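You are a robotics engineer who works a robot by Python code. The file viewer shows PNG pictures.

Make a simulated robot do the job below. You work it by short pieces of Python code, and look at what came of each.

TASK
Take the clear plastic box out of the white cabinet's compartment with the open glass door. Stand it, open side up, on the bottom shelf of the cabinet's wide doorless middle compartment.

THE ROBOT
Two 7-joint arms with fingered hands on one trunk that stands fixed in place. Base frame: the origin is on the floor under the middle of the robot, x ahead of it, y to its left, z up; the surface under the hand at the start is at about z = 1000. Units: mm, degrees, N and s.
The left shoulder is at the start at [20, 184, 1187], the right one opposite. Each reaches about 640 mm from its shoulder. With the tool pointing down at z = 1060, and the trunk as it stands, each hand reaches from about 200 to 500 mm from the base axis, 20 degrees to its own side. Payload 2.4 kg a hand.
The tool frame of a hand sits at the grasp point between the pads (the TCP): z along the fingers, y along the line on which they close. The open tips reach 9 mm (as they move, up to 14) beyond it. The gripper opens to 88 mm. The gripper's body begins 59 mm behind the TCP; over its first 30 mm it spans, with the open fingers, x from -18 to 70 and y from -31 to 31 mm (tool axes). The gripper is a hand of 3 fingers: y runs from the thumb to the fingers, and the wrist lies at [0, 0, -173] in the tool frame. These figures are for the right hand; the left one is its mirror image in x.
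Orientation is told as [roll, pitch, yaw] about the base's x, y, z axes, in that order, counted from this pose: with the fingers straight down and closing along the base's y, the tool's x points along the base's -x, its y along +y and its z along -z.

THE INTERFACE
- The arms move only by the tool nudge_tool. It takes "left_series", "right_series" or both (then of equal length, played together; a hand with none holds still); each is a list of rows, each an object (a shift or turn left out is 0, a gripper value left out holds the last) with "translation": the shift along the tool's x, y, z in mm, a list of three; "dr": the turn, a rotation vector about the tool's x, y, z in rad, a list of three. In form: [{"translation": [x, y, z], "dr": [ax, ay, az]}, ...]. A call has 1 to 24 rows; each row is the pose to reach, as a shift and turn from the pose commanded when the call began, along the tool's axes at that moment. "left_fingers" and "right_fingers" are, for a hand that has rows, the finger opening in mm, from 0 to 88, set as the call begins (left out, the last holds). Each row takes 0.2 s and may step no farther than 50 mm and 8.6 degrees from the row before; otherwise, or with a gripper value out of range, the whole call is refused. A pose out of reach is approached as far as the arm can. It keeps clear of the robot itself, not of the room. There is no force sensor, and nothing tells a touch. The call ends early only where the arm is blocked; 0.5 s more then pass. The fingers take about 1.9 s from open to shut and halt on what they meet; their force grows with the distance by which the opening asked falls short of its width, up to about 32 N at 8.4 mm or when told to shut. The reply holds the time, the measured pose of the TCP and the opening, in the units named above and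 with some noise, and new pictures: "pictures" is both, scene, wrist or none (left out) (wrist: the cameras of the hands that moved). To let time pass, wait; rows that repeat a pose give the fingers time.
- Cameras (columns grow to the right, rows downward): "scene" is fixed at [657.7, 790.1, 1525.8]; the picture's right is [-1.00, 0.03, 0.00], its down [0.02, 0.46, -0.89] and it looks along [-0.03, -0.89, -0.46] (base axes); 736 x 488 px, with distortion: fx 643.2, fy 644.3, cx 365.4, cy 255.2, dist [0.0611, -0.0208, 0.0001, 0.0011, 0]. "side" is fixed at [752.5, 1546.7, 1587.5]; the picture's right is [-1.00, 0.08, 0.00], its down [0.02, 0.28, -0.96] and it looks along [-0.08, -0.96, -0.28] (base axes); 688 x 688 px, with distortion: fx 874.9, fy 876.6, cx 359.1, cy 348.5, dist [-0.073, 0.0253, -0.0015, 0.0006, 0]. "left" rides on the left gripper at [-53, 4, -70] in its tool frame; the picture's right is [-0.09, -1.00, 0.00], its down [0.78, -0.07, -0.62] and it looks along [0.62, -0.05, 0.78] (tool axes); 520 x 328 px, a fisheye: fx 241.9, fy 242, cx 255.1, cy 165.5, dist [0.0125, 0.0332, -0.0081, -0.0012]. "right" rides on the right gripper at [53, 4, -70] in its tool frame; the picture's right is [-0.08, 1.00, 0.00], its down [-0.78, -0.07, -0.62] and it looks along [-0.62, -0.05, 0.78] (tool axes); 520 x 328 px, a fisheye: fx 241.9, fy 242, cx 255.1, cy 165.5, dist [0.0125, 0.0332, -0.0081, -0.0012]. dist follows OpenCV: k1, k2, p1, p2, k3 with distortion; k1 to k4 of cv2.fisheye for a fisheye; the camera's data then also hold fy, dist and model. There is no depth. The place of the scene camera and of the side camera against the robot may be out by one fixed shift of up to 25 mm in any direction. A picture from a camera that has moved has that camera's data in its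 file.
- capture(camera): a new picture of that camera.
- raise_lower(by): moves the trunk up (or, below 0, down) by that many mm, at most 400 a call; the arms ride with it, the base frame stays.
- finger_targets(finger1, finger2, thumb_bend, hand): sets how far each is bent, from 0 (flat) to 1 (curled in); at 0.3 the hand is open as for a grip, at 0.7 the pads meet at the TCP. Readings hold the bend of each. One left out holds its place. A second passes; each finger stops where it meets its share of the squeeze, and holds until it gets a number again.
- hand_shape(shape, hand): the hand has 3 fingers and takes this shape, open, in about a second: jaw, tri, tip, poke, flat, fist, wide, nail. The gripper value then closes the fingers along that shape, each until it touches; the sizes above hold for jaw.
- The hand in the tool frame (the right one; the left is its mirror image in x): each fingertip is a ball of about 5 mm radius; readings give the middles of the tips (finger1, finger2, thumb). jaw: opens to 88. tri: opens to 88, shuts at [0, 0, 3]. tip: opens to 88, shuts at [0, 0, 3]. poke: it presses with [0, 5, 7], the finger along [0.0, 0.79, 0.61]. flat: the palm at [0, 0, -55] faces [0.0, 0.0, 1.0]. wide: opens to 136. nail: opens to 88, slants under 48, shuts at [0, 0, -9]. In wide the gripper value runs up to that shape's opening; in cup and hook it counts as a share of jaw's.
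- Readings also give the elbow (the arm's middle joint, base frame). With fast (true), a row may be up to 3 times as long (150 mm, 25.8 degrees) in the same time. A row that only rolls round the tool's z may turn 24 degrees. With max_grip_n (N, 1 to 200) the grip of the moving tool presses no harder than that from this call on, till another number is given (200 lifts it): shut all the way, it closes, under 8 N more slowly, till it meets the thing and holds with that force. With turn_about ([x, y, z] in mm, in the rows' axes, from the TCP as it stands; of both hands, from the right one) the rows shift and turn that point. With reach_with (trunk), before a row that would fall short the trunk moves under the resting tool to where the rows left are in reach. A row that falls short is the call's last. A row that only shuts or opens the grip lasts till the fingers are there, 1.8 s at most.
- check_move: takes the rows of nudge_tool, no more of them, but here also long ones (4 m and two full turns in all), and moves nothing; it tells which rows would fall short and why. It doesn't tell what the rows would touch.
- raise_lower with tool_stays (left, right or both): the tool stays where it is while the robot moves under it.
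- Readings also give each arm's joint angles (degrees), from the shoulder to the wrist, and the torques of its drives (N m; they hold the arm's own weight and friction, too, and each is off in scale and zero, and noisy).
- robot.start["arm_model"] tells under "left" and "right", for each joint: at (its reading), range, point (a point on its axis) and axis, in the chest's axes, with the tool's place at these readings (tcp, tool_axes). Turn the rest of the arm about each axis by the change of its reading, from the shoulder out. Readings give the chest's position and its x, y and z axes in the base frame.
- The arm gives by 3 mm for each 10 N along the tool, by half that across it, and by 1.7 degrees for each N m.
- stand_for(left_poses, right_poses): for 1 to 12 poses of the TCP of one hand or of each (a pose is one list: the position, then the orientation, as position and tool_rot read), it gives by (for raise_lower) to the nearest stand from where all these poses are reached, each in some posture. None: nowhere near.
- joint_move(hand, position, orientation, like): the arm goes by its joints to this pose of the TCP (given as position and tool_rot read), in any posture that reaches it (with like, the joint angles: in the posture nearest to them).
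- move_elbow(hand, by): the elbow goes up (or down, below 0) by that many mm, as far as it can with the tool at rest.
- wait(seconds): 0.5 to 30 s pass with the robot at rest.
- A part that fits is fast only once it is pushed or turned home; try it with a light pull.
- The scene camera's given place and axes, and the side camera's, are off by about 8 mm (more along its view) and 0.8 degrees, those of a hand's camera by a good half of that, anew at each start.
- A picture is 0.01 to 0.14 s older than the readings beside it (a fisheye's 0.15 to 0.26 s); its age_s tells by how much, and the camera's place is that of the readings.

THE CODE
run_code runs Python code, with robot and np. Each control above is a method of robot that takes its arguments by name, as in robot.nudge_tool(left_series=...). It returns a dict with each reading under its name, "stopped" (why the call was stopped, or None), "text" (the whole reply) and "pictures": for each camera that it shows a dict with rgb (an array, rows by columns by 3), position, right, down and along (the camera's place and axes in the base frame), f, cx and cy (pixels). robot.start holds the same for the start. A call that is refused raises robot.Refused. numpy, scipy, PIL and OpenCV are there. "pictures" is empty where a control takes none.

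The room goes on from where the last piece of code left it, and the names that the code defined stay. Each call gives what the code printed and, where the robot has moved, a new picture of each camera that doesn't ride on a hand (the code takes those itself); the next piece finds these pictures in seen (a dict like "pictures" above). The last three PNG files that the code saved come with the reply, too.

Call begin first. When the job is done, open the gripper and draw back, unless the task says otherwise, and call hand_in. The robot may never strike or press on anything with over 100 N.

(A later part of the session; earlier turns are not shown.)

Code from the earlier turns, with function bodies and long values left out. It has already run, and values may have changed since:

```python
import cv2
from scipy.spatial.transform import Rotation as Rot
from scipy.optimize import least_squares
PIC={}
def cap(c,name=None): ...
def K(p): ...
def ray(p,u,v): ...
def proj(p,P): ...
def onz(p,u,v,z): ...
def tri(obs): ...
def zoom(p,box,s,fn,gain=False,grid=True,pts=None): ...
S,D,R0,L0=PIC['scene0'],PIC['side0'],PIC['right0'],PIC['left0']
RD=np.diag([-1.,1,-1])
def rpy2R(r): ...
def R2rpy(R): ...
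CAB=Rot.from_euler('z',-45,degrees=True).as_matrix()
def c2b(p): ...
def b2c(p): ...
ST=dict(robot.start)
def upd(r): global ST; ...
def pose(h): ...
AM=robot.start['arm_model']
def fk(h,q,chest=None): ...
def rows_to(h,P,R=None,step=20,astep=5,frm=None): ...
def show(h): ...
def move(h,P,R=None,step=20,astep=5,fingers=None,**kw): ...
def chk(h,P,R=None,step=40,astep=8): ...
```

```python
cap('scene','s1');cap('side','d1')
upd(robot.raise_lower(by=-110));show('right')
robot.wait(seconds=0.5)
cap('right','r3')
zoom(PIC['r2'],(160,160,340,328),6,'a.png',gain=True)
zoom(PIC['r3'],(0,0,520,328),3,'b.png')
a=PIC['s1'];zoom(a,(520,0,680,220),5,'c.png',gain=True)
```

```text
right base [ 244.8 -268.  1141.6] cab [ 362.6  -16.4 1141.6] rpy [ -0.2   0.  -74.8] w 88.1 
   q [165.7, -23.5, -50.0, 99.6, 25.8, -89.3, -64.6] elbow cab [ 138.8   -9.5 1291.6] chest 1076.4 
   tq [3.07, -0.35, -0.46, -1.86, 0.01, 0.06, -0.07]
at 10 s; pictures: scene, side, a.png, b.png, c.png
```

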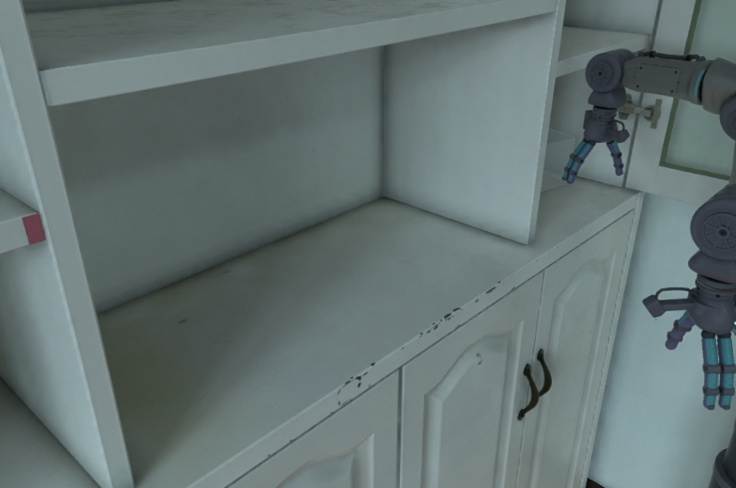

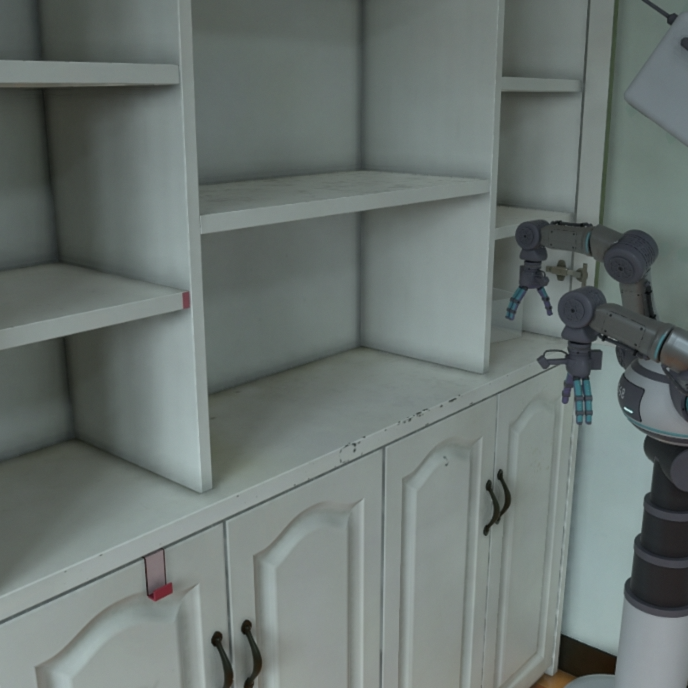

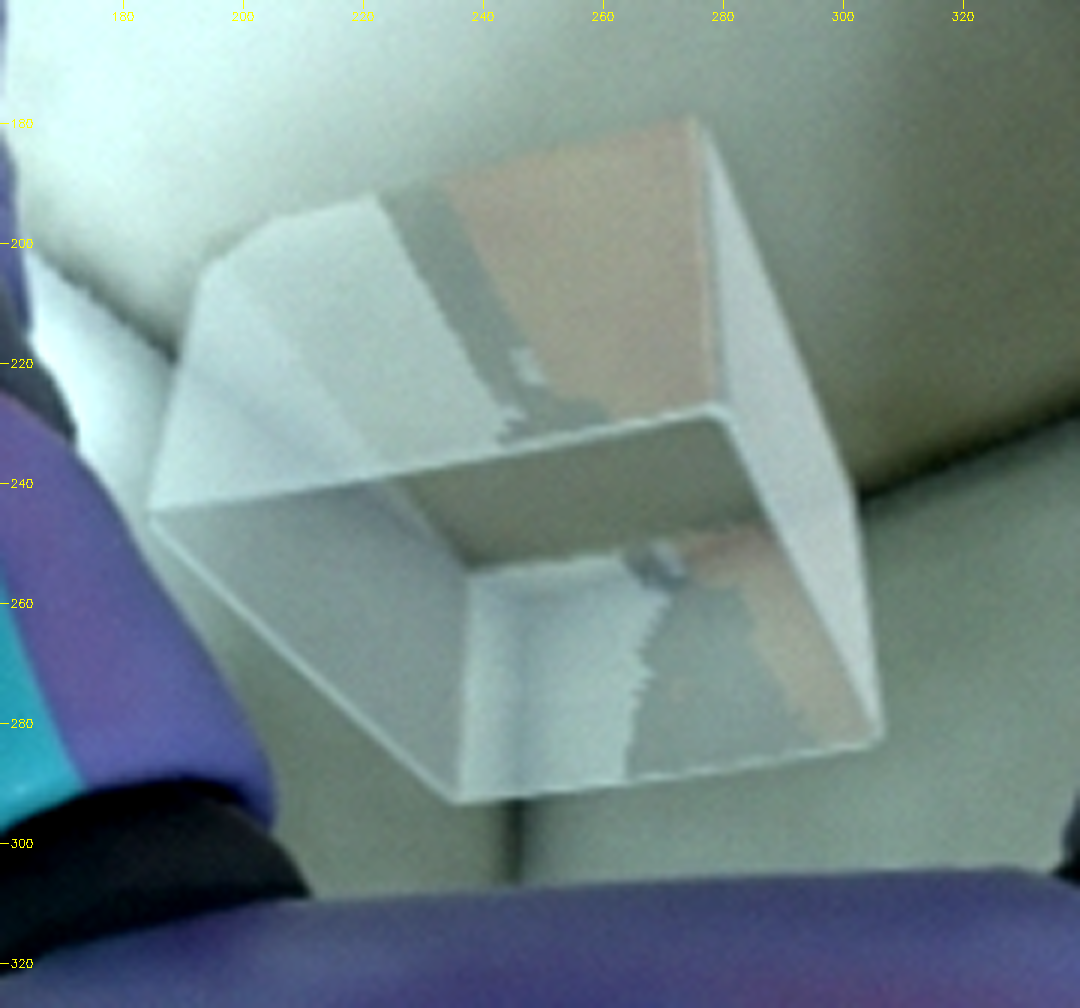

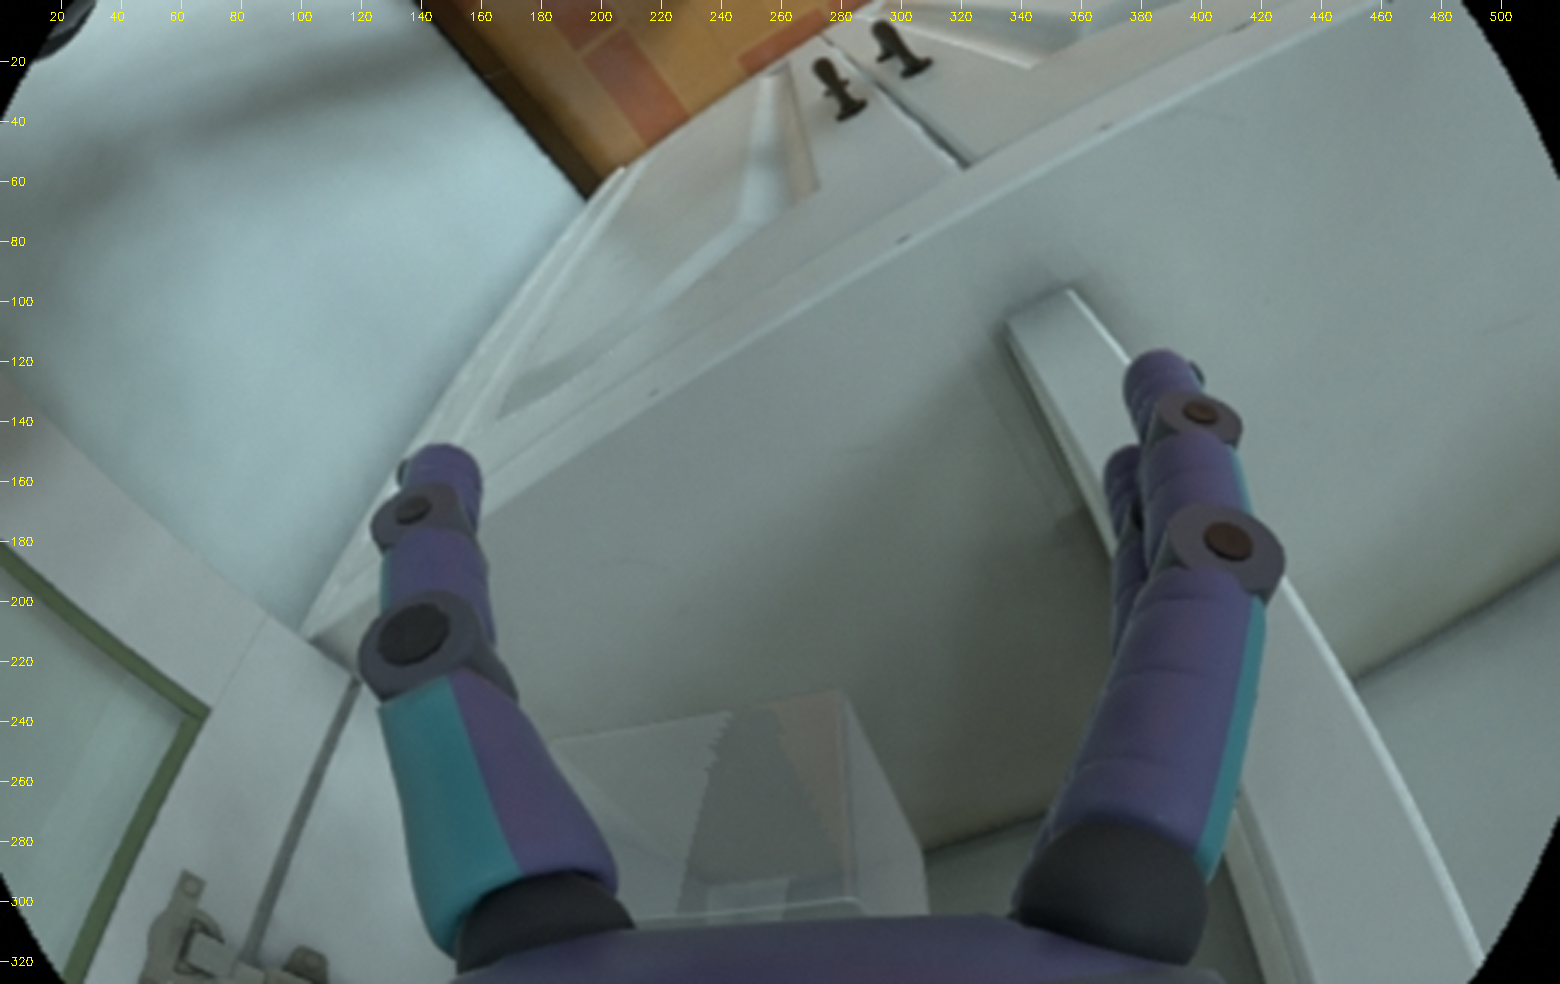

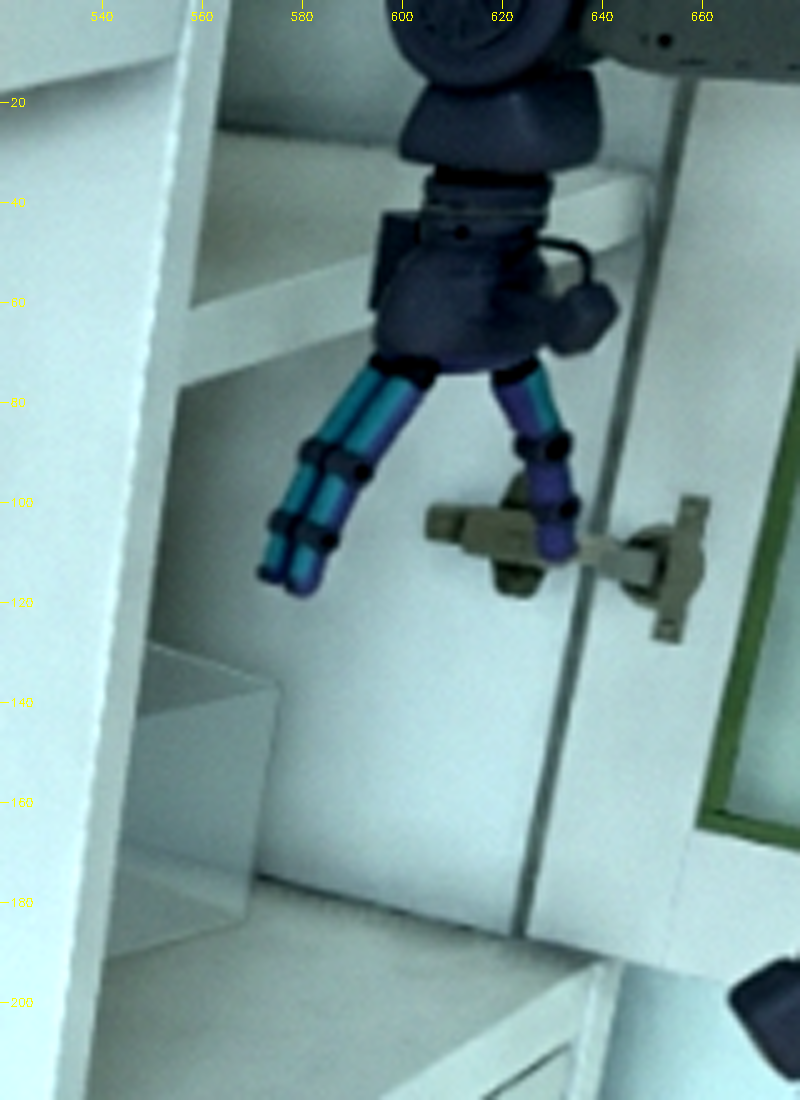

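```python
OBS={
'divR':[('right0',249,92.5),('r1',280.7,96.5),('r2',313.5,72.5),('r3',335,107),('scene0',535,241),('side0',489,371),('left0',450.5,87)],
'divL':[('right0',263,101.5),('r1',297.5,98),('r2',329,64.5),('r3',356.5,96),('scene0',528,243.5),('side0',483,373),('left0',449,74)],
'midBR':[('scene0',384,197),('side0',360,347)],
'rBL':[('r1',255,238)],
'midBL':[('r1',483.5,232)],
'hinge':[('r1',60,88),('r3',119,225),('scene0',623.5,186.5),('side0',567,338),('left0',467,211)],
'midFL':[('side0',212,489)],
'shRb':[('scene0',649,47)],'shRt':[('scene0',649,34)],
'mshRb':[('scene0',554,12),('side0',489,192)],
'mshLb':[('scene0',49,105),('side0',201,234)],
'tFR':[('r2',184.3,244.7),('r1',68.7,178),('right0',2,51),('scene0',575,136.5),('side0',522,297)],
'tFL':[('r2',279.5,227.5),('r1',171,209),('right0',88.5,142.5),('r3',285,299.5)],
'tBL':[('r2',306.5,282.5),('right0',43.5,202.5)],
'tBR':[('r2',235.5,293),('r1',90,249)],
'bFR':[('r2',194,202),('r1',101.5,137),('right0',56,30.5),('r3',181.5,246),('scene0',568.5,183),('side0',521.5,335),('left0',500,174)],
'bFL':[('r2',276,179),('r1',186,163),('right0',124,102),('r3',281,229.5)],
'bBR':[('r2',237.5,255),('r1',108,212),('right0',16,116)],
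'bBL':[('r2',302.5,243)],
}
PN=dict(th=-45,Xf=437,Xb=795,Yd0=25,Yd1=50,Yr=-347,Yl=815,Z0=990,Xs=440,Zsb=1260,Zst=1290,Zm=1390,bx=630,by=-220,ba=-14,bw=167,bd=167,bh=105,tp=0)
def camof(n): return 'scene' if n.startswith('s') and not n.startswith('si') else 'side' if n[0]=='d' or n.startswith('si') else 'right' if n[0]=='r' else 'left'
CN=['scene','side','right','left']
def corr(n,E):
    p=dict(PIC[n]);e=E[CN.index(camof(n))];M=np.stack([p['right'],p['down'],p['along']],1)
    p['position']=p['position']+M@e[:3];M=M@Rot.from_rotvec(np.radians(e[3:])).as_matrix()
    p['right'],p['down'],p['along']=M.T;return p
def model(m):
    C=Rot.from_euler('z',m['th'],degrees=True).as_matrix()
    d=dict(divR=[m['Xf'],m['Yd0'],m['Z0']],divL=[m['Xf'],m['Yd1'],m['Z0']],midBR=[m['Xb'],m['Yd1'],m['Z0']],rBL=[m['Xb'],m['Yd0'],m['Z0']],midBL=[m['Xb'],m['Yl'],m['Z0']],hinge=[m['Xf'],m['Yr'],m['Z0']],midFL=[m['Xf'],m['Yl'],m['Z0']],
      shRb=[m['Xs'],m['Yr'],m['Zsb']],shRt=[m['Xs'],m['Yr'],m['Zst']],mshRb=[m['Xf'],m['Yd1'],m['Zm']],mshLb=[m['Xf'],m['Yl'],m['Zm']])
    B=Rot.from_euler('z',m['ba'],degrees=True).as_matrix()
    for t,z,k in(('t',m['bh'],0),('b',0,m['tp'])):
        for f,sx in(('F',-1),('B',1)):
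            for s,sy in(('R',-1),('L',1)):
                d[t+f+s]=B@np.array([sx*(m['bd']/2-k),sy*(m['bw']/2-k),z])+[m['bx'],m['by'],m['Z0']]
    return {k:C@np.array(v,float) for k,v in d.items()}
def fit():
    global M,E
    ks=list(PN)
    def res(x,pr=False):
        m=dict(zip(ks,x));E=x[len(ks):].reshape(4,6);P=model(m);r=[]
        cs={n:corr(n,E) for n in {o[0] for v in OBS.values() for o in v}}
        for k,v in OBS.items():
            for n,u,w in v:
                e=proj(cs[n],P[k])[0]-[u,w];r+=list(e)
                if pr and np.abs(e).max()>1.5:print(k,n,e)
        r+=list((E/np.array([[15,15,15,.8,.8,.8]]*2+[[3,3,3,.5,.5,.5]]*2)).ravel())
        r+=[(m['Xs']-m['Xf']-5)/10]
        return np.array(r)
    s=least_squares(res,np.r_[list(PN.values()),np.zeros(24)],loss='soft_l1')
    res(s.x,True);M=dict(zip(ks,s.x));E=s.x[len(ks):].reshape(4,6)
    sd=np.sqrt(np.diag(np.linalg.inv(s.jac.T@s.jac)))
    print({k:(round(float(v),1),round(float(e),1)) for (k,v),e in zip(M.items(),sd)});print(E)
    for k,v in model(M).items():print(k,b2c(v),end='; ')
fit()
```

```text
midBL r1 [-2.3  1.8]
mshLb side0 [-1.6  0.2]
tFL r1 [-1.7  0.4]
bFR r2 [ 0.8 -2.5]
bFR r1 [-1.7  0.2]
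bFR r3 [ 2. -0.]
bFR side0 [-0.7  1.6]
bFL right0 [0.8 2.5]
bBR right0 [-0. -2.]
{'th': (-45.0, 0.4), 'Xf': (438.7, 1.1), 'Xb': (789.5, 4.4), 'Yd0': (23.2, 2.7), 'Yd1': (47.4, 2.7), 'Yr': (-345.3, 5.1), 'Yl': (822.2, 7.4), 'Z0': (1001.5, 3.7), 'Xs': (441.2, 3.4), 'Zsb': (1294.2, 4.4), 'Zst': (1318.1, 4.4), 'Zm': (1396.9, 4.5), 'bx': (664.7, 2.9), 'by': (-229.7, 3.8), 'ba': (-14.5, 0.3), 'bw': (166.9, 1.9), 'bd': (224.5, 3.4), 'bh': (106.3, 1.2), 'tp': (-0.5, 0.7)}
[[ -0.1   3.   14.4   0.8  -0.9   0.5]
 [-17.8   4.3  17.5   0.5   0.    0.2]
 [ -1.6  -1.1  -1.9  -0.7  -0.2  -0.7]
 [  0.5   0.6   0.5  -0.1   0.1   0. ]]
divR [ 438.7   22.9 1001.5]; divL [ 438.7   47.  1001.5]; midBR [ 789.6   46.8 1001.5]; rBL [ 789.5   22.6 1001.5]; midBL [ 790.1  821.6 1001.5]; hinge [ 438.4 -345.6 1001.5]; midFL [ 439.3  821.9 1001.5]; shRb [ 441.  -345.6 1294.2]; shRt [ 441.  -345.6 1318.1]; mshRb [ 438.7   47.  1396.9]; mshLb [ 439.3  821.9 1396.9]; tFR [ 534.9 -282.7 1107.8]; tFL [ 576.8 -121.2 1107.8]; tBR [ 752.3 -339.  1107.8]; tBL [ 794.1 -177.5 1107.8]; bFR [ 534.3 -283.1 1001.5]; bFL [ 576.4 -120.6 1001.5]; bBR [ 752.7 -339.7 1001.5]; bBL [ 794.8 -177.1 1001.5];
at 10 s; pictures: none, as the robot has not moved
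```

```python
upd(robot.raise_lower(by=110))
chk('left',[420,300,1250],rpy2R([0,0,-80]))
chk('left',[420,300,1250],rpy2R([0,0,80]))
```

```text
left hand would fall short: row 10 (row 10: joint 6, 7 at its end (1 is at the shoulder); short by 17.0 mm and 8.0 degrees; the last pose is in reach with the trunk moved by 150.0 mm; with reach_with the robot looks for a place from which the rows are in reach)
left fingertips at the last pose, as now bent (base frame): [[469.0, 301.0, 1249.0], [466.0, 317.0, 1249.0], [370.0, 292.0, 1249.0]]
left hand would fall short: row 10, 11 (row 10: joint 6 at its end (1 is at the shoulder); short by 3.0 mm and 1.0 degrees; the last pose is in reach with the trunk moved by 150.0 mm; with reach_with the robot looks for a place from which the rows are in reach)
left fingertips at the last pose, as now bent (base frame): [[372.0, 317.0, 1249.0], [370.0, 301.0, 1249.0], [469.0, 292.0, 1249.0]]
at 12 s; pictures: scene, side
```

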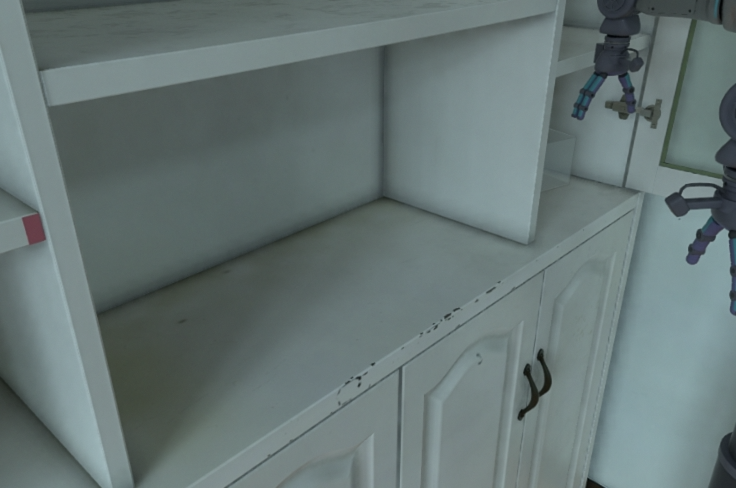

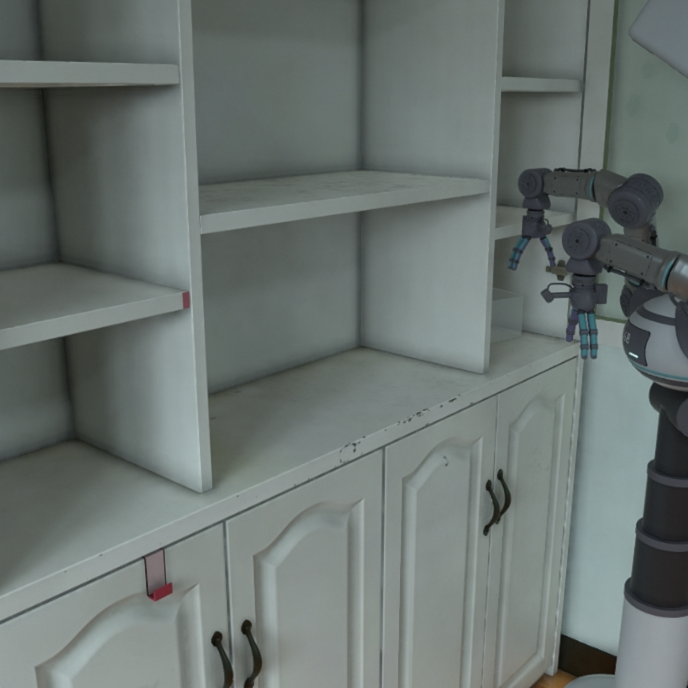

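```python
move('left',[385,215,1205],rpy2R([0,0,-100]),astep=8)
cap('scene','s2')
r=upd(robot.nudge_tool(left_series=[{'translation':[0,0,0]}]*3,left_fingers=0));upd(robot.wait(seconds=1.5))
print(ST['left_fingertips'],ST['left_bend'],ST['left_grip_width'])
cap('scene','s3');cap('left','l1')
u,v=proj(corr('s3',E),pose('left')[0])[0].astype(int);print(u,v)
bx=(max(u-90,0),max(v-200,0),min(u+90,736),v+30)
zoom(PIC['s2'],bx,5,'a.png');zoom(PIC['s3'],bx,5,'b.png');zoom(PIC['l1'],(100,80,420,328),3,'c.png')
```

```text
left base [ 384.1  216.8 1206.5] cab [ 118.3  424.9 1206.5] rpy [  -0.1    0.  -100. ] w 88.2 
   q [127.2, 34.8, 72.2, 66.1, 116.0, 106.4, -159.8] elbow cab [ -77.1  347.3 1309.1] chest 1185.7 
   tq [8.88, -1.93, 2.99, -1.59, -0.09, 0.07, 0.0]
[[-8.5, -3.8, 1.1], [8.2, -3.7, 0.9], [0.2, 6.3, -1.1]] [0.76, 0.76, 0.92] 0.3
631 273
at 22 s; pictures: scene, side, a.png, b.png, c.png
```

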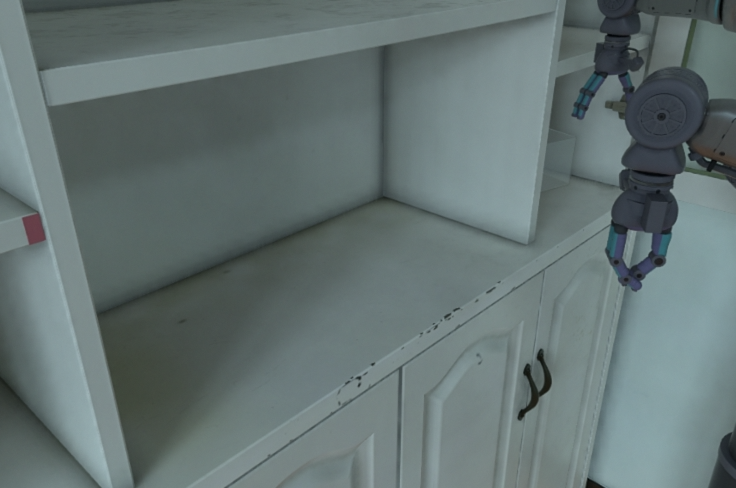

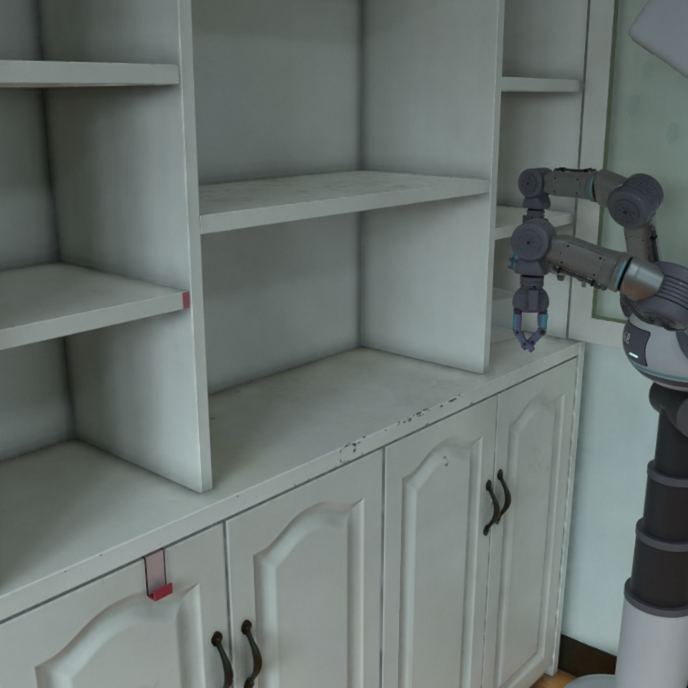

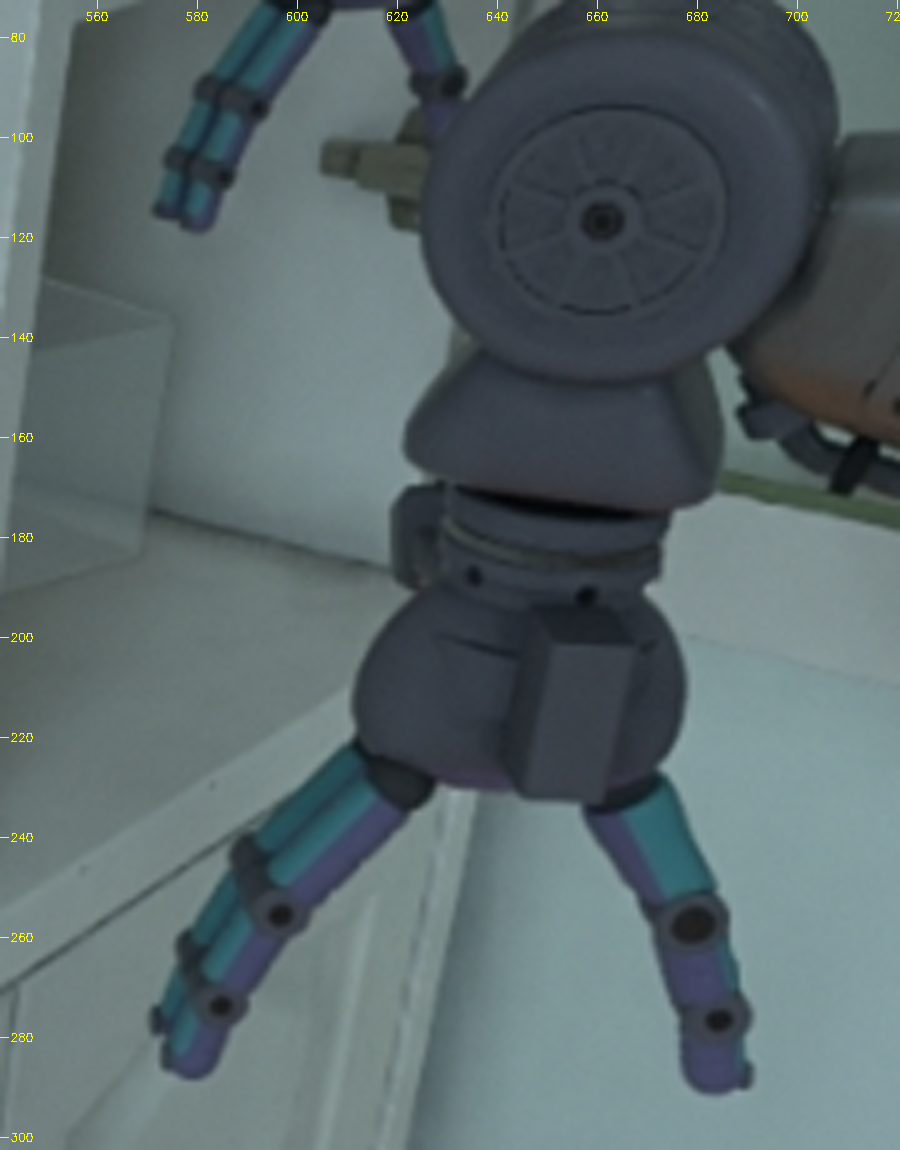

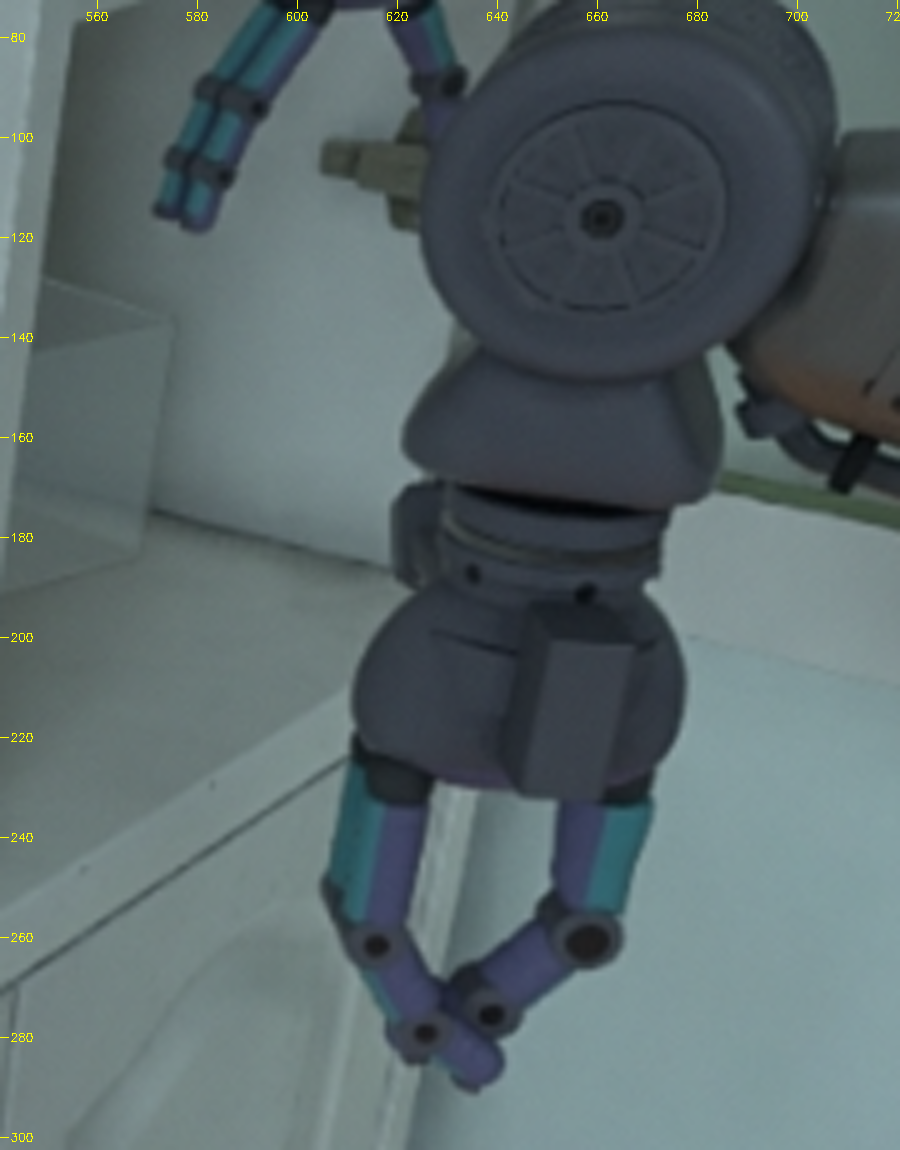

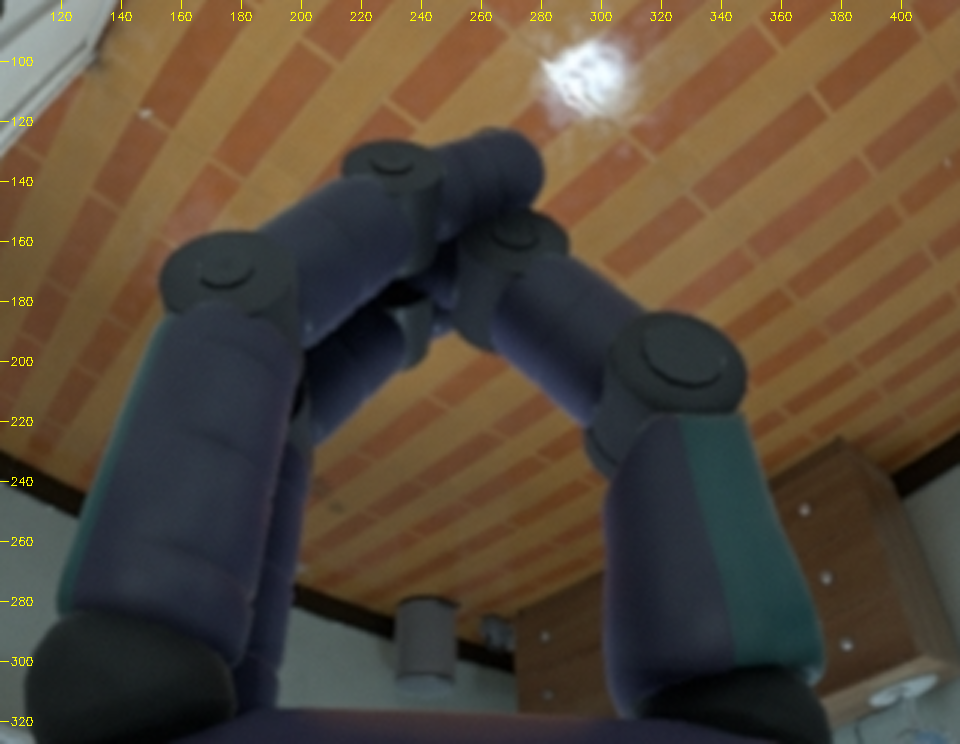

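```python
move('left',[230,340,1190],rpy2R([0,0,0]),astep=8,fingers=88)
C=lambda n:corr(n,E)
X,e=tri([(C('scene0'),660,165),(C('side0'),592,317),(C('r2'),100.5,183),(C('r3'),69.5,237),(C('r1'),24,66),(C('left0'),457,245)]);print('glass corner',b2c(X),e)
for n,u,v in[('r2',0,85),('r3',0,180),('left0',394,277),('scene0',724,180)]:print(n,b2c(onz(C(n),u,v,X[2])))
for n,u,v in[('r2',0,41),('r2',124,167),('r3',0,124),('r3',100,212),('left0',400,248)]:print('bottom',n,b2c(onz(C(n),u,v,1003)))
def gR(psi,al,roll=0):
    d=c2b([np.cos(np.radians(psi)),np.sin(np.radians(psi)),0]);Z=np.array([0,0,1.]);a=np.radians(al)
    z=np.sin(a)*d-np.cos(a)*Z;y=np.cos(a)*d+np.sin(a)*Z
    return Rot.from_rotvec(d*np.radians(roll)).as_matrix()@np.stack([np.cross(y,z),y,z],1)
def ik(h,P,R,chest,q0,w=0.02):
    lo,hi=np.array(AM[h]['range']).T;q0=np.clip(np.array(q0,float),lo+.1,hi-.1)
    def f(q):
        p,Rq,_,_=fk(h,q,chest)
        return np.r_[p-P,Rot.from_matrix(Rq@R.T).as_rotvec()*300,w*(q-q0)]
    s=least_squares(f,q0,bounds=(lo,hi));return s.x,np.linalg.norm(s.fun[:6])
rng=np.random.default_rng(0);lo,hi=np.array(AM['right']['range']).T
for i in range(25):
    q,e=ik('right',c2b([556,-202,1061]),gR(-14.5,15),1400,rng.uniform(lo,hi))
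    if e<1:print(q,b2c(fk('right',q,1400)[2][3]))
```

```text
left base [ 233.9  337.  1188.6] cab [ -72.9  403.7 1188.6] rpy [-0.2 -0.1 -2.2] w 88.0 
   q [167.9, 76.5, 45.6, 107.2, 114.9, 115.9, -62.2] elbow cab [-254.1  330.8 1252.7] chest 1186.1 
   tq [4.17, -5.33, 3.37, -0.86, -0.11, 0.08, 0.03]
glass corner [ 371.4 -341.2 1067.6] [1.8, 0.7, 0.7, 2.7, 3.7, 3.8]
r2 [ 134.2 -341.4 1067.6]
r3 [ 248.1 -342.  1067.6]
left0 [ 198.2 -344.3 1067.6]
scene0 [ 243.6 -325.7 1067.6]
bottom r2 [  50.7 -346.5 1003. ]
bottom r2 [ 393.3 -342.5 1003. ]
bottom r3 [ 187.1 -345.2 1003. ]
bottom r3 [ 396.8 -343.5 1003. ]
bottom left0 [ 238.5 -343.  1003. ]
[  29.7   21.9 -115.9   66.7  -15.8   83.6  172. ] [ 304.3 -113.2 1220.5]
[ 86.5  78.3  43.3  66.7 -82.1 -34.   50.8] [ 353.2 -233.6 1377.2]
[   9.8   77.2  143.5   66.7   75.1   50.3 -130.7] [ 329.6 -256.  1336.4]
[ 97.   44.  -26.2  66.7  52.7 -21.6 -32.4] [ 384.8 -122.6 1396.9]
[ 104.4   64.4    1.9   66.7  136.2   19.5 -145.6] [ 372.5 -192.5 1400.9]
[  89.6   77.6   38.8   66.7   99.6   33.  -129.5] [ 354.5 -231.5 1379.3]
[104.5  64.8   2.6  66.7 -45.4 -19.8  35.4] [ 372.1 -193.8 1400.6]
[ 59.6  81.1  78.6  66.7 -91.1 -39.9  51.4] [ 344.9 -244.3 1364.1]
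[ 82.6  28.7 -48.9  66.7 -86.7  41.4 136. ] [ 376.6  -71.  1357.3]
[  36.2   80.8  107.7   66.6   83.6   43.8 -129.1] [ 339.2 -249.8 1354.2]
[  65.8   80.8   70.8   66.7   90.6   38.8 -128.7] [ 346.4 -242.5 1366.6]
[103.5  56.9  -9.2  66.7  -9.7 -15.8  10.8] [ 379.2 -168.1 1404.7]
[ 98.9  46.9 -22.4  66.7  41.5 -19.1 -25.7] [ 384.3 -133.  1400.4]
[  35.    80.8  109.1   66.7   83.3   44.  -129.1] [ 338.9 -250.  1353.7]
[ 77.7  79.7  55.5  66.7 -85.8 -36.4  51.2] [ 349.9 -238.2 1372.1]
[ 24.   79.9 123.2  66.7 -99.6 -46.2  50.5] [ 335.7 -252.6 1347.9]
[102.8  69.7  12.   66.7 -61.2 -24.1  44.1] [ 366.4 -208.8 1394.8]
at 27 s; pictures: scene, side
```

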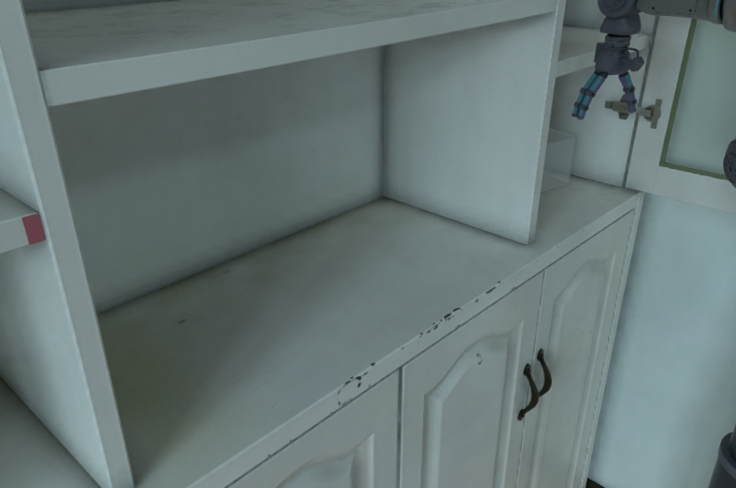

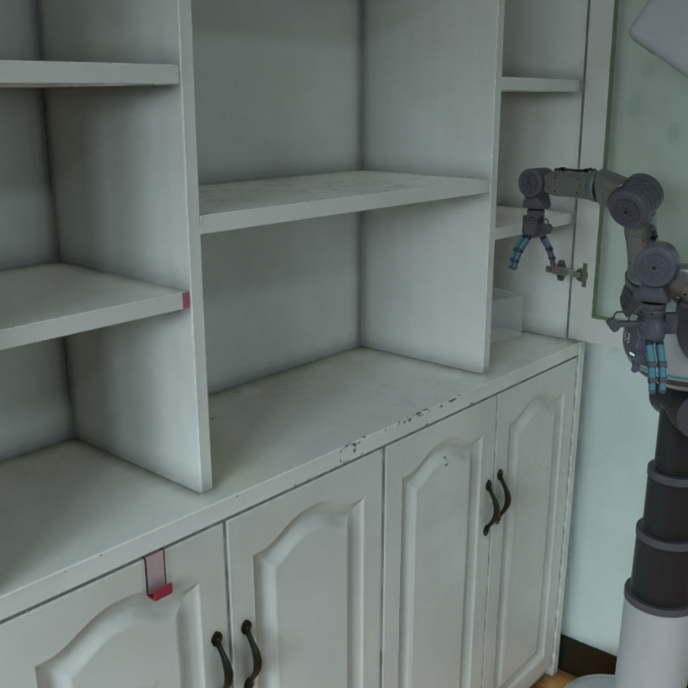

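```python
FL=np.diag([-1.,-1,1])
def tR(psi,al,roll=0): return gR(psi,al,roll)@FL
def ikc(P,R,chest,q0,n=3):
    q=q0
    for _ in range(1): q,e=ik('right',c2b(P),R,chest,q,w=0.05)
    return q,e
path=[(556,-202,1061,-14.5),(480,-175,1081,-12),(400,-140,1081,-12),(330,-80,1081,-22),(270,0,1081,-38),(255,100,1081,-58),(235,200,1081,-58),(230,220,1081,-30),(240,220,1081,0),(350,200,1081,0),(470,190,1081,0)]
def corners(G,psi,w=167,l=222):
    d=np.array([np.cos(np.radians(psi)),np.sin(np.radians(psi))]);n=np.array([-d[1],d[0]]);G=np.array(G[:2],float)
    return np.array([G-n*w/2,G+n*w/2,G+n*w/2+d*l,G-n*w/2+d*l])
from matplotlib.path import Path
def segd(p,a,b):
    t=np.clip((p-a)@(b-a)/((b-a)@(b-a)),0,1);return np.linalg.norm(p-a-t*(b-a))
def clear(cs):
    dv=np.array([[438,23],[438,47],[789,47],[789,23.]])
    d=min(min(segd(p,B[i],B[(i+1)%4]) for i in range(4)) for A,B in((cs,dv),(dv,cs)) for p in A)
    if any(Path(cs).contains_points(dv)) or any(Path(dv).contains_points(cs)): d=-d
    return round(d),round(cs[:,1].min()+343)
for zs in (1400,1450):
    q=np.array([25,22,-120,67,-15,84,-8.])
    for x,y,z,ps in path:
        q,e=ikc([x,y,z],tR(ps,15),zs,q);pts=fk('right',q,zs)[2]
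        print(zs,(x,y,ps),q,round(e,1),'elb',b2c(pts[3]),'base',pts[3][:2],clear(corners((x,y),ps)))
```

```text
Traceback (most recent call last):
  File "code11", line 12, in <module>
    from matplotlib.path import Path
ModuleNotFoundError: No module named 'matplotlib'
at 27 s; pictures: none, as the robot has not moved
```

```python
def clear(cs):
    dv=np.array([[438,23],[438,47],[789,47],[789,23.]],np.float32);cs=cs.astype(np.float32)
    d=min(-cv2.pointPolygonTest(B,(float(p[0]),float(p[1])),True) for A,B in((cs,dv),(dv,cs)) for p in A)
    return round(d),round(float(cs[:,1].min())+343)
for zs in (1400,1450):
    q=np.array([25,22,-120,67,-15,84,-8.])
    for x,y,z,ps in path:
        q,e=ikc([x,y,z],tR(ps,15),zs,q);pts=fk('right',q,zs)[2]
        print(zs,(x,y,ps),q,round(e,1),'elb',b2c(pts[3]),'base',pts[3][:2],clear(corners((x,y),ps)))
qs=np.array(ST['right_joint angles'])
qg,e=ikc([330,40,1150],tR(-14.5,30),1420,[0,20,-110,100,-10,90,-8]);print(qg,e)
for t in np.linspace(0,1,11):
    q=qs+(qg-qs)*t;p,R,pts,_=fk('right',q,1420);print(q,'tcp',b2c(p),'wr',b2c(pts[5]),'el',b2c(pts[3]))
```

```text
1400 (556, -202, -14.5) [  27.9   22.7 -118.2   66.6  -13.2   84.    -6.1] 0.0 elb [ 302.4 -119.  1218.9] base [ 129.7 -298. ] (144, 5)
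1400 (480, -175, -12) [  18.5    5.9 -117.5  101.2  -12.2   99.5  -10.3] 0.0 elb [ 238.8  -89.  1180.6] base [ 106.  -231.8] (116, 40)
1400 (400, -140, -12) [  10.2  -12.4 -119.7  124.4  -14.1  103.   -10. ] 0.0 elb [ 162.6  -57.  1167.7] base [  74.7 -155.2] (84, 75)
1400 (330, -80, -22) [  -8.5  -23.  -145.5  137.5  -20.7  102.1   19.7] 0.1 elb [  79.2  -68.5 1173.5] base [   7.6 -104.5] (52, 102)
1400 (270, 0, -38) [  -2.   -23.  -147.   133.2  -24.   110.9   36.1] 85.8 elb [  97.3  -49.7 1173.8] base [  33.6 -103.9] (38, 141)
1400 (255, 100, -58) [  31.1  -23.  -147.    75.4  -44.8  102.    80.3] 138.1 elb [ 183.2   36.2 1218.2] base [ 155.1 -103.9] (31, 210)
1400 (235, 200, -58) [  63.5  -23.  -147.     2.   -50.7   82.7  129.8] 84.0 elb [ 237.2   90.3 1319.2] base [ 231.6 -103.9] (17, 310)
1400 (230, 220, -30) [  63.4  -23.  -147.     2.   -52.4   76.1  102.7] 98.6 elb [ 237.1   90.2 1318.8] base [ 231.4 -103.9] (45, 380)
1400 (240, 220, 0) [  62.8  -23.  -147.     2.   -53.4   69.    73.3] 104.4 elb [ 236.6   89.6 1316.7] base [ 230.6 -103.9] (90, 480)
1400 (350, 200, 0) [  66.   -17.5 -147.     2.   -55.2   68.5   68.9] 66.3 elb [ 259.6   81.3 1325.7] base [ 241.  -126.1] (70, 460)
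1400 (470, 190, 0) [  69.4   -2.9 -142.6    2.   -50.6   62.6   51.9] 16.3 elb [ 310.6   44.9 1335.3] base [ 251.4 -187.9] (60, 450)
1450 (556, -202, -14.5) [  27.    24.5 -117.3   52.   -12.5   70.7   -4.3] 0.0 elb [ 303.7 -127.3 1270.3] base [ 124.7 -304.8] (144, 5)
1450 (480, -175, -12) [  16.1    4.4 -116.1   91.6  -10.5   87.5   -8.9] 0.1 elb [ 227.8  -91.7 1225.9] base [  96.3 -225.9] (116, 40)
1450 (400, -140, -12) [   7.8  -14.7 -117.8  114.5  -11.9   89.9   -8.8] 0.0 elb [ 148.6  -57.8 1216.8] base [  64.2 -145.9] (84, 75)
1450 (330, -80, -22) [ -12.5  -23.  -145.3  126.7  -17.5   89.    24.3] 0.1 elb [  68.1  -79.8 1224.9] base [  -8.3 -104.5] (52, 102)
1450 (270, 0, -38) [  -4.9  -23.  -147.   119.   -21.7   96.    42.4] 82.6 elb [  89.3  -57.7 1223.4] base [  22.3 -103.9] (38, 141)
1450 (255, 100, -58) [  50.9  -22.  -147.     2.   -61.9   75.8  135. ] 109.8 elb [ 224.7   72.  1323.9] base [ 209.8 -108. ] (31, 210)
1450 (235, 200, -58) [  56.3  -23.  -147.     2.   -54.9   74.3  132.2] 63.7 elb [ 228.9   81.9 1343.2] base [ 219.7 -103.9] (17, 310)
1450 (230, 220, -30) [  55.9  -23.  -147.     2.   -57.2   67.4  105.6] 79.0 elb [ 228.3   81.3 1341.7] base [ 218.9 -103.9] (45, 380)
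1450 (240, 220, 0) [  54.9  -23.  -147.     2.   -59.1   60.    77. ] 82.3 elb [ 227.    80.  1338.4] base [ 217.1 -103.9] (90, 480)
1450 (350, 200, 0) [  59.1  -16.5 -146.6    2.   -58.5   60.    70.9] 47.2 elb [ 255.6   71.5 1349.2] base [ 231.3 -130.2] (70, 460)
1450 (470, 190, 0) [  61.9   -3.9 -140.9    5.7  -52.1   56.4   51.5] 0.1 elb [ 300.7   39.9 1355.3] base [ 240.9 -184.4] (60, 450)
[  10.6  -23.  -147.   131.9  -29.3  101.7    8.6] 100.84078901210754
[165.6 -23.6 -50.2  99.8  26.  -89.2 -64.8] tcp [ 362.3  -16.8 1483.4] wr [ 362.3  -16.7 1656.5] el [ 141.   -10.2 1636.1]
[150.1 -23.5 -59.9 103.   20.5 -70.1 -57.5] tcp [ 421.7  -75.  1441.4] wr [ 397.7  -18.6 1603.3] el [ 179.9   25.1 1611.6]
[134.6 -23.5 -69.6 106.2  14.9 -51.  -50.1] tcp [ 462.7 -136.8 1428.5] wr [ 418.6  -26.2 1554.1] el [ 212.7   55.1 1574.6]
[119.1 -23.4 -79.2 109.4   9.4 -31.9 -42.8] tcp [ 494.4 -179.1 1441.4] wr [ 427.9  -35.6 1511.7] el [ 237.3   77.8 1527.6]
[103.6 -23.4 -88.9 112.7   3.9 -12.9 -35.4] tcp [ 524.2 -187.2 1463.1] wr [ 428.7  -43.5 1476.7] el [ 252.3   91.9 1473.8]
[ 88.1 -23.3 -98.6 115.9  -1.6   6.2 -28.1] tcp [ 552.5 -160.4 1470.9] wr [ 423.6  -47.4 1447.4] el [ 256.7   96.3 1416.4]
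[  72.6  -23.2 -108.3  119.1   -7.2   25.3  -20.8] tcp [ 572.2 -111.2 1448. ] wr [ 414.   -46.3 1421.1] el [ 250.3   90.9 1359.3]
[  57.1  -23.2 -118.   122.3  -12.7   44.4  -13.4] tcp [ 572.6  -58.5 1390.1] wr [ 400.5  -40.8 1395.1] el [ 233.3   75.8 1306.1]
[  41.6  -23.1 -127.6  125.5  -18.2   63.5   -6.1] tcp [ 544.1  -20.4 1307.5] wr [ 382.2  -32.7 1367.5] el [ 206.8   52.1 1260.2]
[  26.1  -23.1 -137.3  128.7  -23.8   82.6    1.3] tcp [ 483.2   -7.5 1219.7] wr [ 358.1  -24.6 1338.1] el [ 172.4   21.2 1224.7]
[  10.6  -23.  -147.   131.9  -29.3  101.7    8.6] tcp [ 394.2  -20.6 1148.5] wr [ 327.5  -19.1 1308.3] el [ 132.   -15.  1202.3]
at 27 s; pictures: none, as the robot has not moved
```

```python
def rodr(a,t):
    Kx=np.array([[0,-a[2],a[1]],[a[2],0,-a[0]],[-a[1],a[0],0]]);return np.eye(3)+np.sin(t)*Kx+(1-np.cos(t))*Kx@Kx
MP={h:(np.array(AM[h]['point']),np.array(AM[h]['axis'])/np.linalg.norm(AM[h]['axis'],axis=1)[:,None],np.array(AM[h]['at']),np.array(AM[h]['tcp']),np.array(AM[h]['tool_axes']).T) for h in AM}
def fk(h,q,chest=None):
    P,A,at,tcp,TA=MP[h];R=np.eye(3);t=np.zeros(3);pts=np.zeros((7,3));axs=np.zeros((7,3));dq=np.radians(np.array(q)-at)
    for i in range(7):
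        p=R@P[i]+t;a=R@A[i];pts[i]=p;axs[i]=a;Ri=rodr(a,dq[i]);R=Ri@R;t=Ri@(t-p)+p
    c=np.array([0,0,ST['chest position'][2] if chest is None else chest])
    return R@tcp+t+c,R@TA,pts+c,axs
def track(h,q,P,R,zs,it=4):
    lo,hi=np.array(AM[h]['range']).T;q=np.array(q,float)
    for k in range(it+1):
        p,Rq,pts,ax=fk(h,q,zs);e=np.r_[P-p,cv2.Rodrigues(R@Rq.T)[0].ravel()*300]
        if k==it or np.linalg.norm(e)<.2:break
        J=np.vstack([np.cross(ax,p-pts).T,ax.T*300]);act=np.ones(7)
        for _ in range(3):
            Ja=J*act;dq=np.degrees(Ja.T@np.linalg.solve(Ja@Ja.T+25*np.eye(6),e))
            bad=((q<=lo+.01)&(dq<0))|((q>=hi-.01)&(dq>0))
            if not bad.any():break
            act[bad]=0
        q=np.clip(q+dq,lo,hi)
    return q,np.linalg.norm(e)
def simline(h,q,P,R,zs,zs0=None):
    if zs0 is None:zs0=zs
    p0,R0,_,_=fk(h,q,zs0);rv=Rot.from_matrix(R@R0.T).as_rotvec();n=int(max(np.linalg.norm(P-p0)/15,np.degrees(np.linalg.norm(rv))/4,abs(zs-zs0)/15))+1;out=[]
    for i in range(1,n+1):
        z=zs0+(zs-zs0)*i/n
        q,e=track(h,q,p0+(P-p0)*i/n,Rot.from_rotvec(rv*i/n).as_matrix()@R0,z);out.append((q,e,z))
    return out
print(simline('left',[128.8,3.8,79.8,67.8,128.5,98.4,-26.6],np.array([300,220,1209.]),rpy2R([0,0,0]),1186.5)[-1],'real [141.5, 50.2, 66.8, 96.7, 123.4, 104.3, -45.9]')
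print(simline('left',[141.5,50.2,66.8,96.7,123.4,104.3,-45.9],np.array([385,215,1205.]),rpy2R([0,0,-100]),1186.5)[-1],'real [127.2, 34.8, 72.2, 66.1, 116.0, 106.4, -159.8]')
BOXES={'counter':([398,-365,0],[800,1300,1001]),'div':([438,23,1000],[790,47,2200]),'door':([30,-365,1000],[800,-342,2200]),'shelf':([440,-345,1294],[790,23,1318]),'shelf2':([440,-345,1590],[790,23,1615]),'mshelf':([438,47,1397],[790,822,1425]),'back':([789,-365,1000],[810,1300,2200]),'hinge':([400,-345,1150],[520,-322,1215])}
def armclr(q,zs,h='right'):
    p,R,pts,ax=fk(h,q,zs);S=[]
    def seg(a,b,r,nm,n=6):
        for t in np.linspace(0,1,n):S.append((a+(b-a)*t,r,nm))
    seg(pts[1],pts[3],45,'up');seg(pts[3]-ax[3]*25,pts[3]+ax[3]*25,48,'elb',3);seg(pts[4],pts[5],36,'fore');seg(pts[5]-ax[5]*20,pts[5]+ax[5]*20,42,'wrist',3)
    seg(pts[5],p-R[:,2]*75,32,'hand',4);S.append((p+R@np.array([58 if h=='right' else -58,4,-74]),16,'cam'))
    X=b2c(np.array([s[0] for s in S]));r=np.array([s[1] for s in S]);best=(1e9,)
    for k,(a,b) in BOXES.items():
        d=np.linalg.norm(np.maximum(np.maximum(a-X,X-b),0),axis=1)-r;i=d.argmin()
        if d[i]<best[0]:best=(round(d[i]),k,S[i][2])
    return best
def marg(q,h='right'):
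    lo,hi=np.array(AM[h]['range']).T;m=np.minimum(q-lo,hi-q);return round(m.min()),int(m.argmin())+1
for flip in (0,1):
  RR=tR if flip else gR
  for zs in (1080,1150,1220,1290):
    for q3 in (-30,0,30,60,90):
        q0=np.array([130-q3*.6,50+q3*.4,q3,70,0,-60,10+(-170 if flip else 0)])
        lo,hi=np.array(AM['right']['range']).T
        def f(q):
            p,Rq,_,_=fk('right',q,zs);return np.r_[p-c2b(path[0][:3]),cv2.Rodrigues(Rq@RR(-14.5,15).T)[0].ravel()*300,q[2]-q3]
        s=least_squares(f,np.clip(q0,lo+1,hi-1),bounds=(lo,hi));q=s.x
        if s.cost>1:continue
        qq=q.copy();al=[]
        for x,y,z,ps in path[1:]:
            o=simline('right',q,c2b([x,y,z]),RR(ps,15),zs);q=o[-1][0];al+=o
        print(flip,zs,qq,'err',round(max(a[1] for a in al)),'clr',min(armclr(a[0],zs) for a in al),'lim',min(marg(a[0]) for a in al),'minq6',round(min(abs(a[0][5]) for a in al)))
```

```text
(array([135.3,  51.5,  75.6,  97.3, 120.6, 107.7, -42.9]), np.float64(0.0007469418006945048), 1186.5) real [141.5, 50.2, 66.8, 96.7, 123.4, 104.3, -45.9]
(array([ 123.9,   35.6,   78.2,   66.6,  112.1,  108.4, -158.3]), np.float64(0.08182628510388545), 1186.5) real [127.2, 34.8, 72.2, 66.1, 116.0, 106.4, -159.8]
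0 1080 [ 151.9   84.5   60.    71.7 -106.7 -110.4   38.7] err 65 clr (3, 'shelf', 'wrist') lim (0, 1) minq6 90
0 1080 [ 125.4   85.1   90.    71.7 -110.5 -112.9   37.8] err 65 clr (3, 'shelf', 'wrist') lim (0, 1) minq6 90
0 1150 [ 143.3   94.    60.    81.2 -108.2 -101.7   42.9] err 43 clr (-26, 'door', 'elb') lim (0, 3) minq6 75
0 1150 [ 110.6   93.4   90.    81.2 -105.5  -99.4   43.6] err 43 clr (-26, 'door', 'elb') lim (0, 3) minq6 75
0 1220 [ 128.    98.1   60.    84.6 -106.7  -86.9   46.6] err 32 clr (-30, 'door', 'elb') lim (0, 4) minq6 58
0 1220 [  92.2   96.8   90.    84.6 -101.5  -82.    47.9] err 32 clr (-36, 'door', 'elb') lim (0, 4) minq6 58
0 1290 [148.1  57.3 -30.   82.4 -45.3 -28.6  35.5] err 30 clr (-36, 'shelf', 'fore') lim (0, 2) minq6 1
0 1290 [ 148.1  102.    30.    82.4 -110.8  -76.    47.8] err 51 clr (-28, 'door', 'elb') lim (0, 4) minq6 56
0 1290 [ 107.2   95.5   60.    82.4 -101.8  -67.1   50.5] err 51 clr (-35, 'door', 'elb') lim (0, 4) minq6 70
0 1290 [ 73.4  94.7  90.   82.4 -98.5 -63.9  51.2] err 51 clr (-35, 'door', 'elb') lim (0, 4) minq6 65
1 1080 [ 151.9   84.4   60.    71.6 -106.7 -110.4 -141.3] err 66 clr (3, 'shelf', 'wrist') lim (0, 1) minq6 90
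1 1080 [ 125.5   85.1   90.    71.6 -110.5 -112.9 -142.2] err 66 clr (3, 'shelf', 'wrist') lim (0, 1) minq6 90
1 1150 [ 143.3   94.    60.    81.1 -108.2 -101.7 -137.1] err 43 clr (-27, 'door', 'elb') lim (0, 3) minq6 75
1 1150 [ 110.6   93.4   90.    81.1 -105.5  -99.4 -136.4] err 43 clr (-26, 'door', 'elb') lim (0, 3) minq6 75
1 1220 [ 128.    98.1   60.    84.5 -106.6  -86.9 -133.4] err 32 clr (-30, 'door', 'elb') lim (0, 4) minq6 84
1 1220 [  92.2   96.8   90.    84.5 -101.5  -82.  -132.2] err 32 clr (-36, 'door', 'elb') lim (0, 4) minq6 83
1 1290 [ 148.1   57.3  -30.    82.4  -45.3  -28.6 -144.5] err 30 clr (-36, 'shelf', 'fore') lim (0, 2) minq6 1
1 1290 [ 148.1  102.    30.    82.4 -110.8  -76.  -132.2] err 30 clr (-28, 'door', 'elb') lim (0, 4) minq6 57
1 1290 [ 107.2   95.5   60.    82.4 -101.8  -67.1 -129.5] err 30 clr (-35, 'door', 'elb') lim (0, 4) minq6 70
1 1290 [  73.4   94.7   90.    82.4  -98.5  -63.9 -128.9] err 30 clr (-35, 'door', 'elb') lim (0, 4) minq6 65
at 27 s; pictures: none, as the robot has not moved
```

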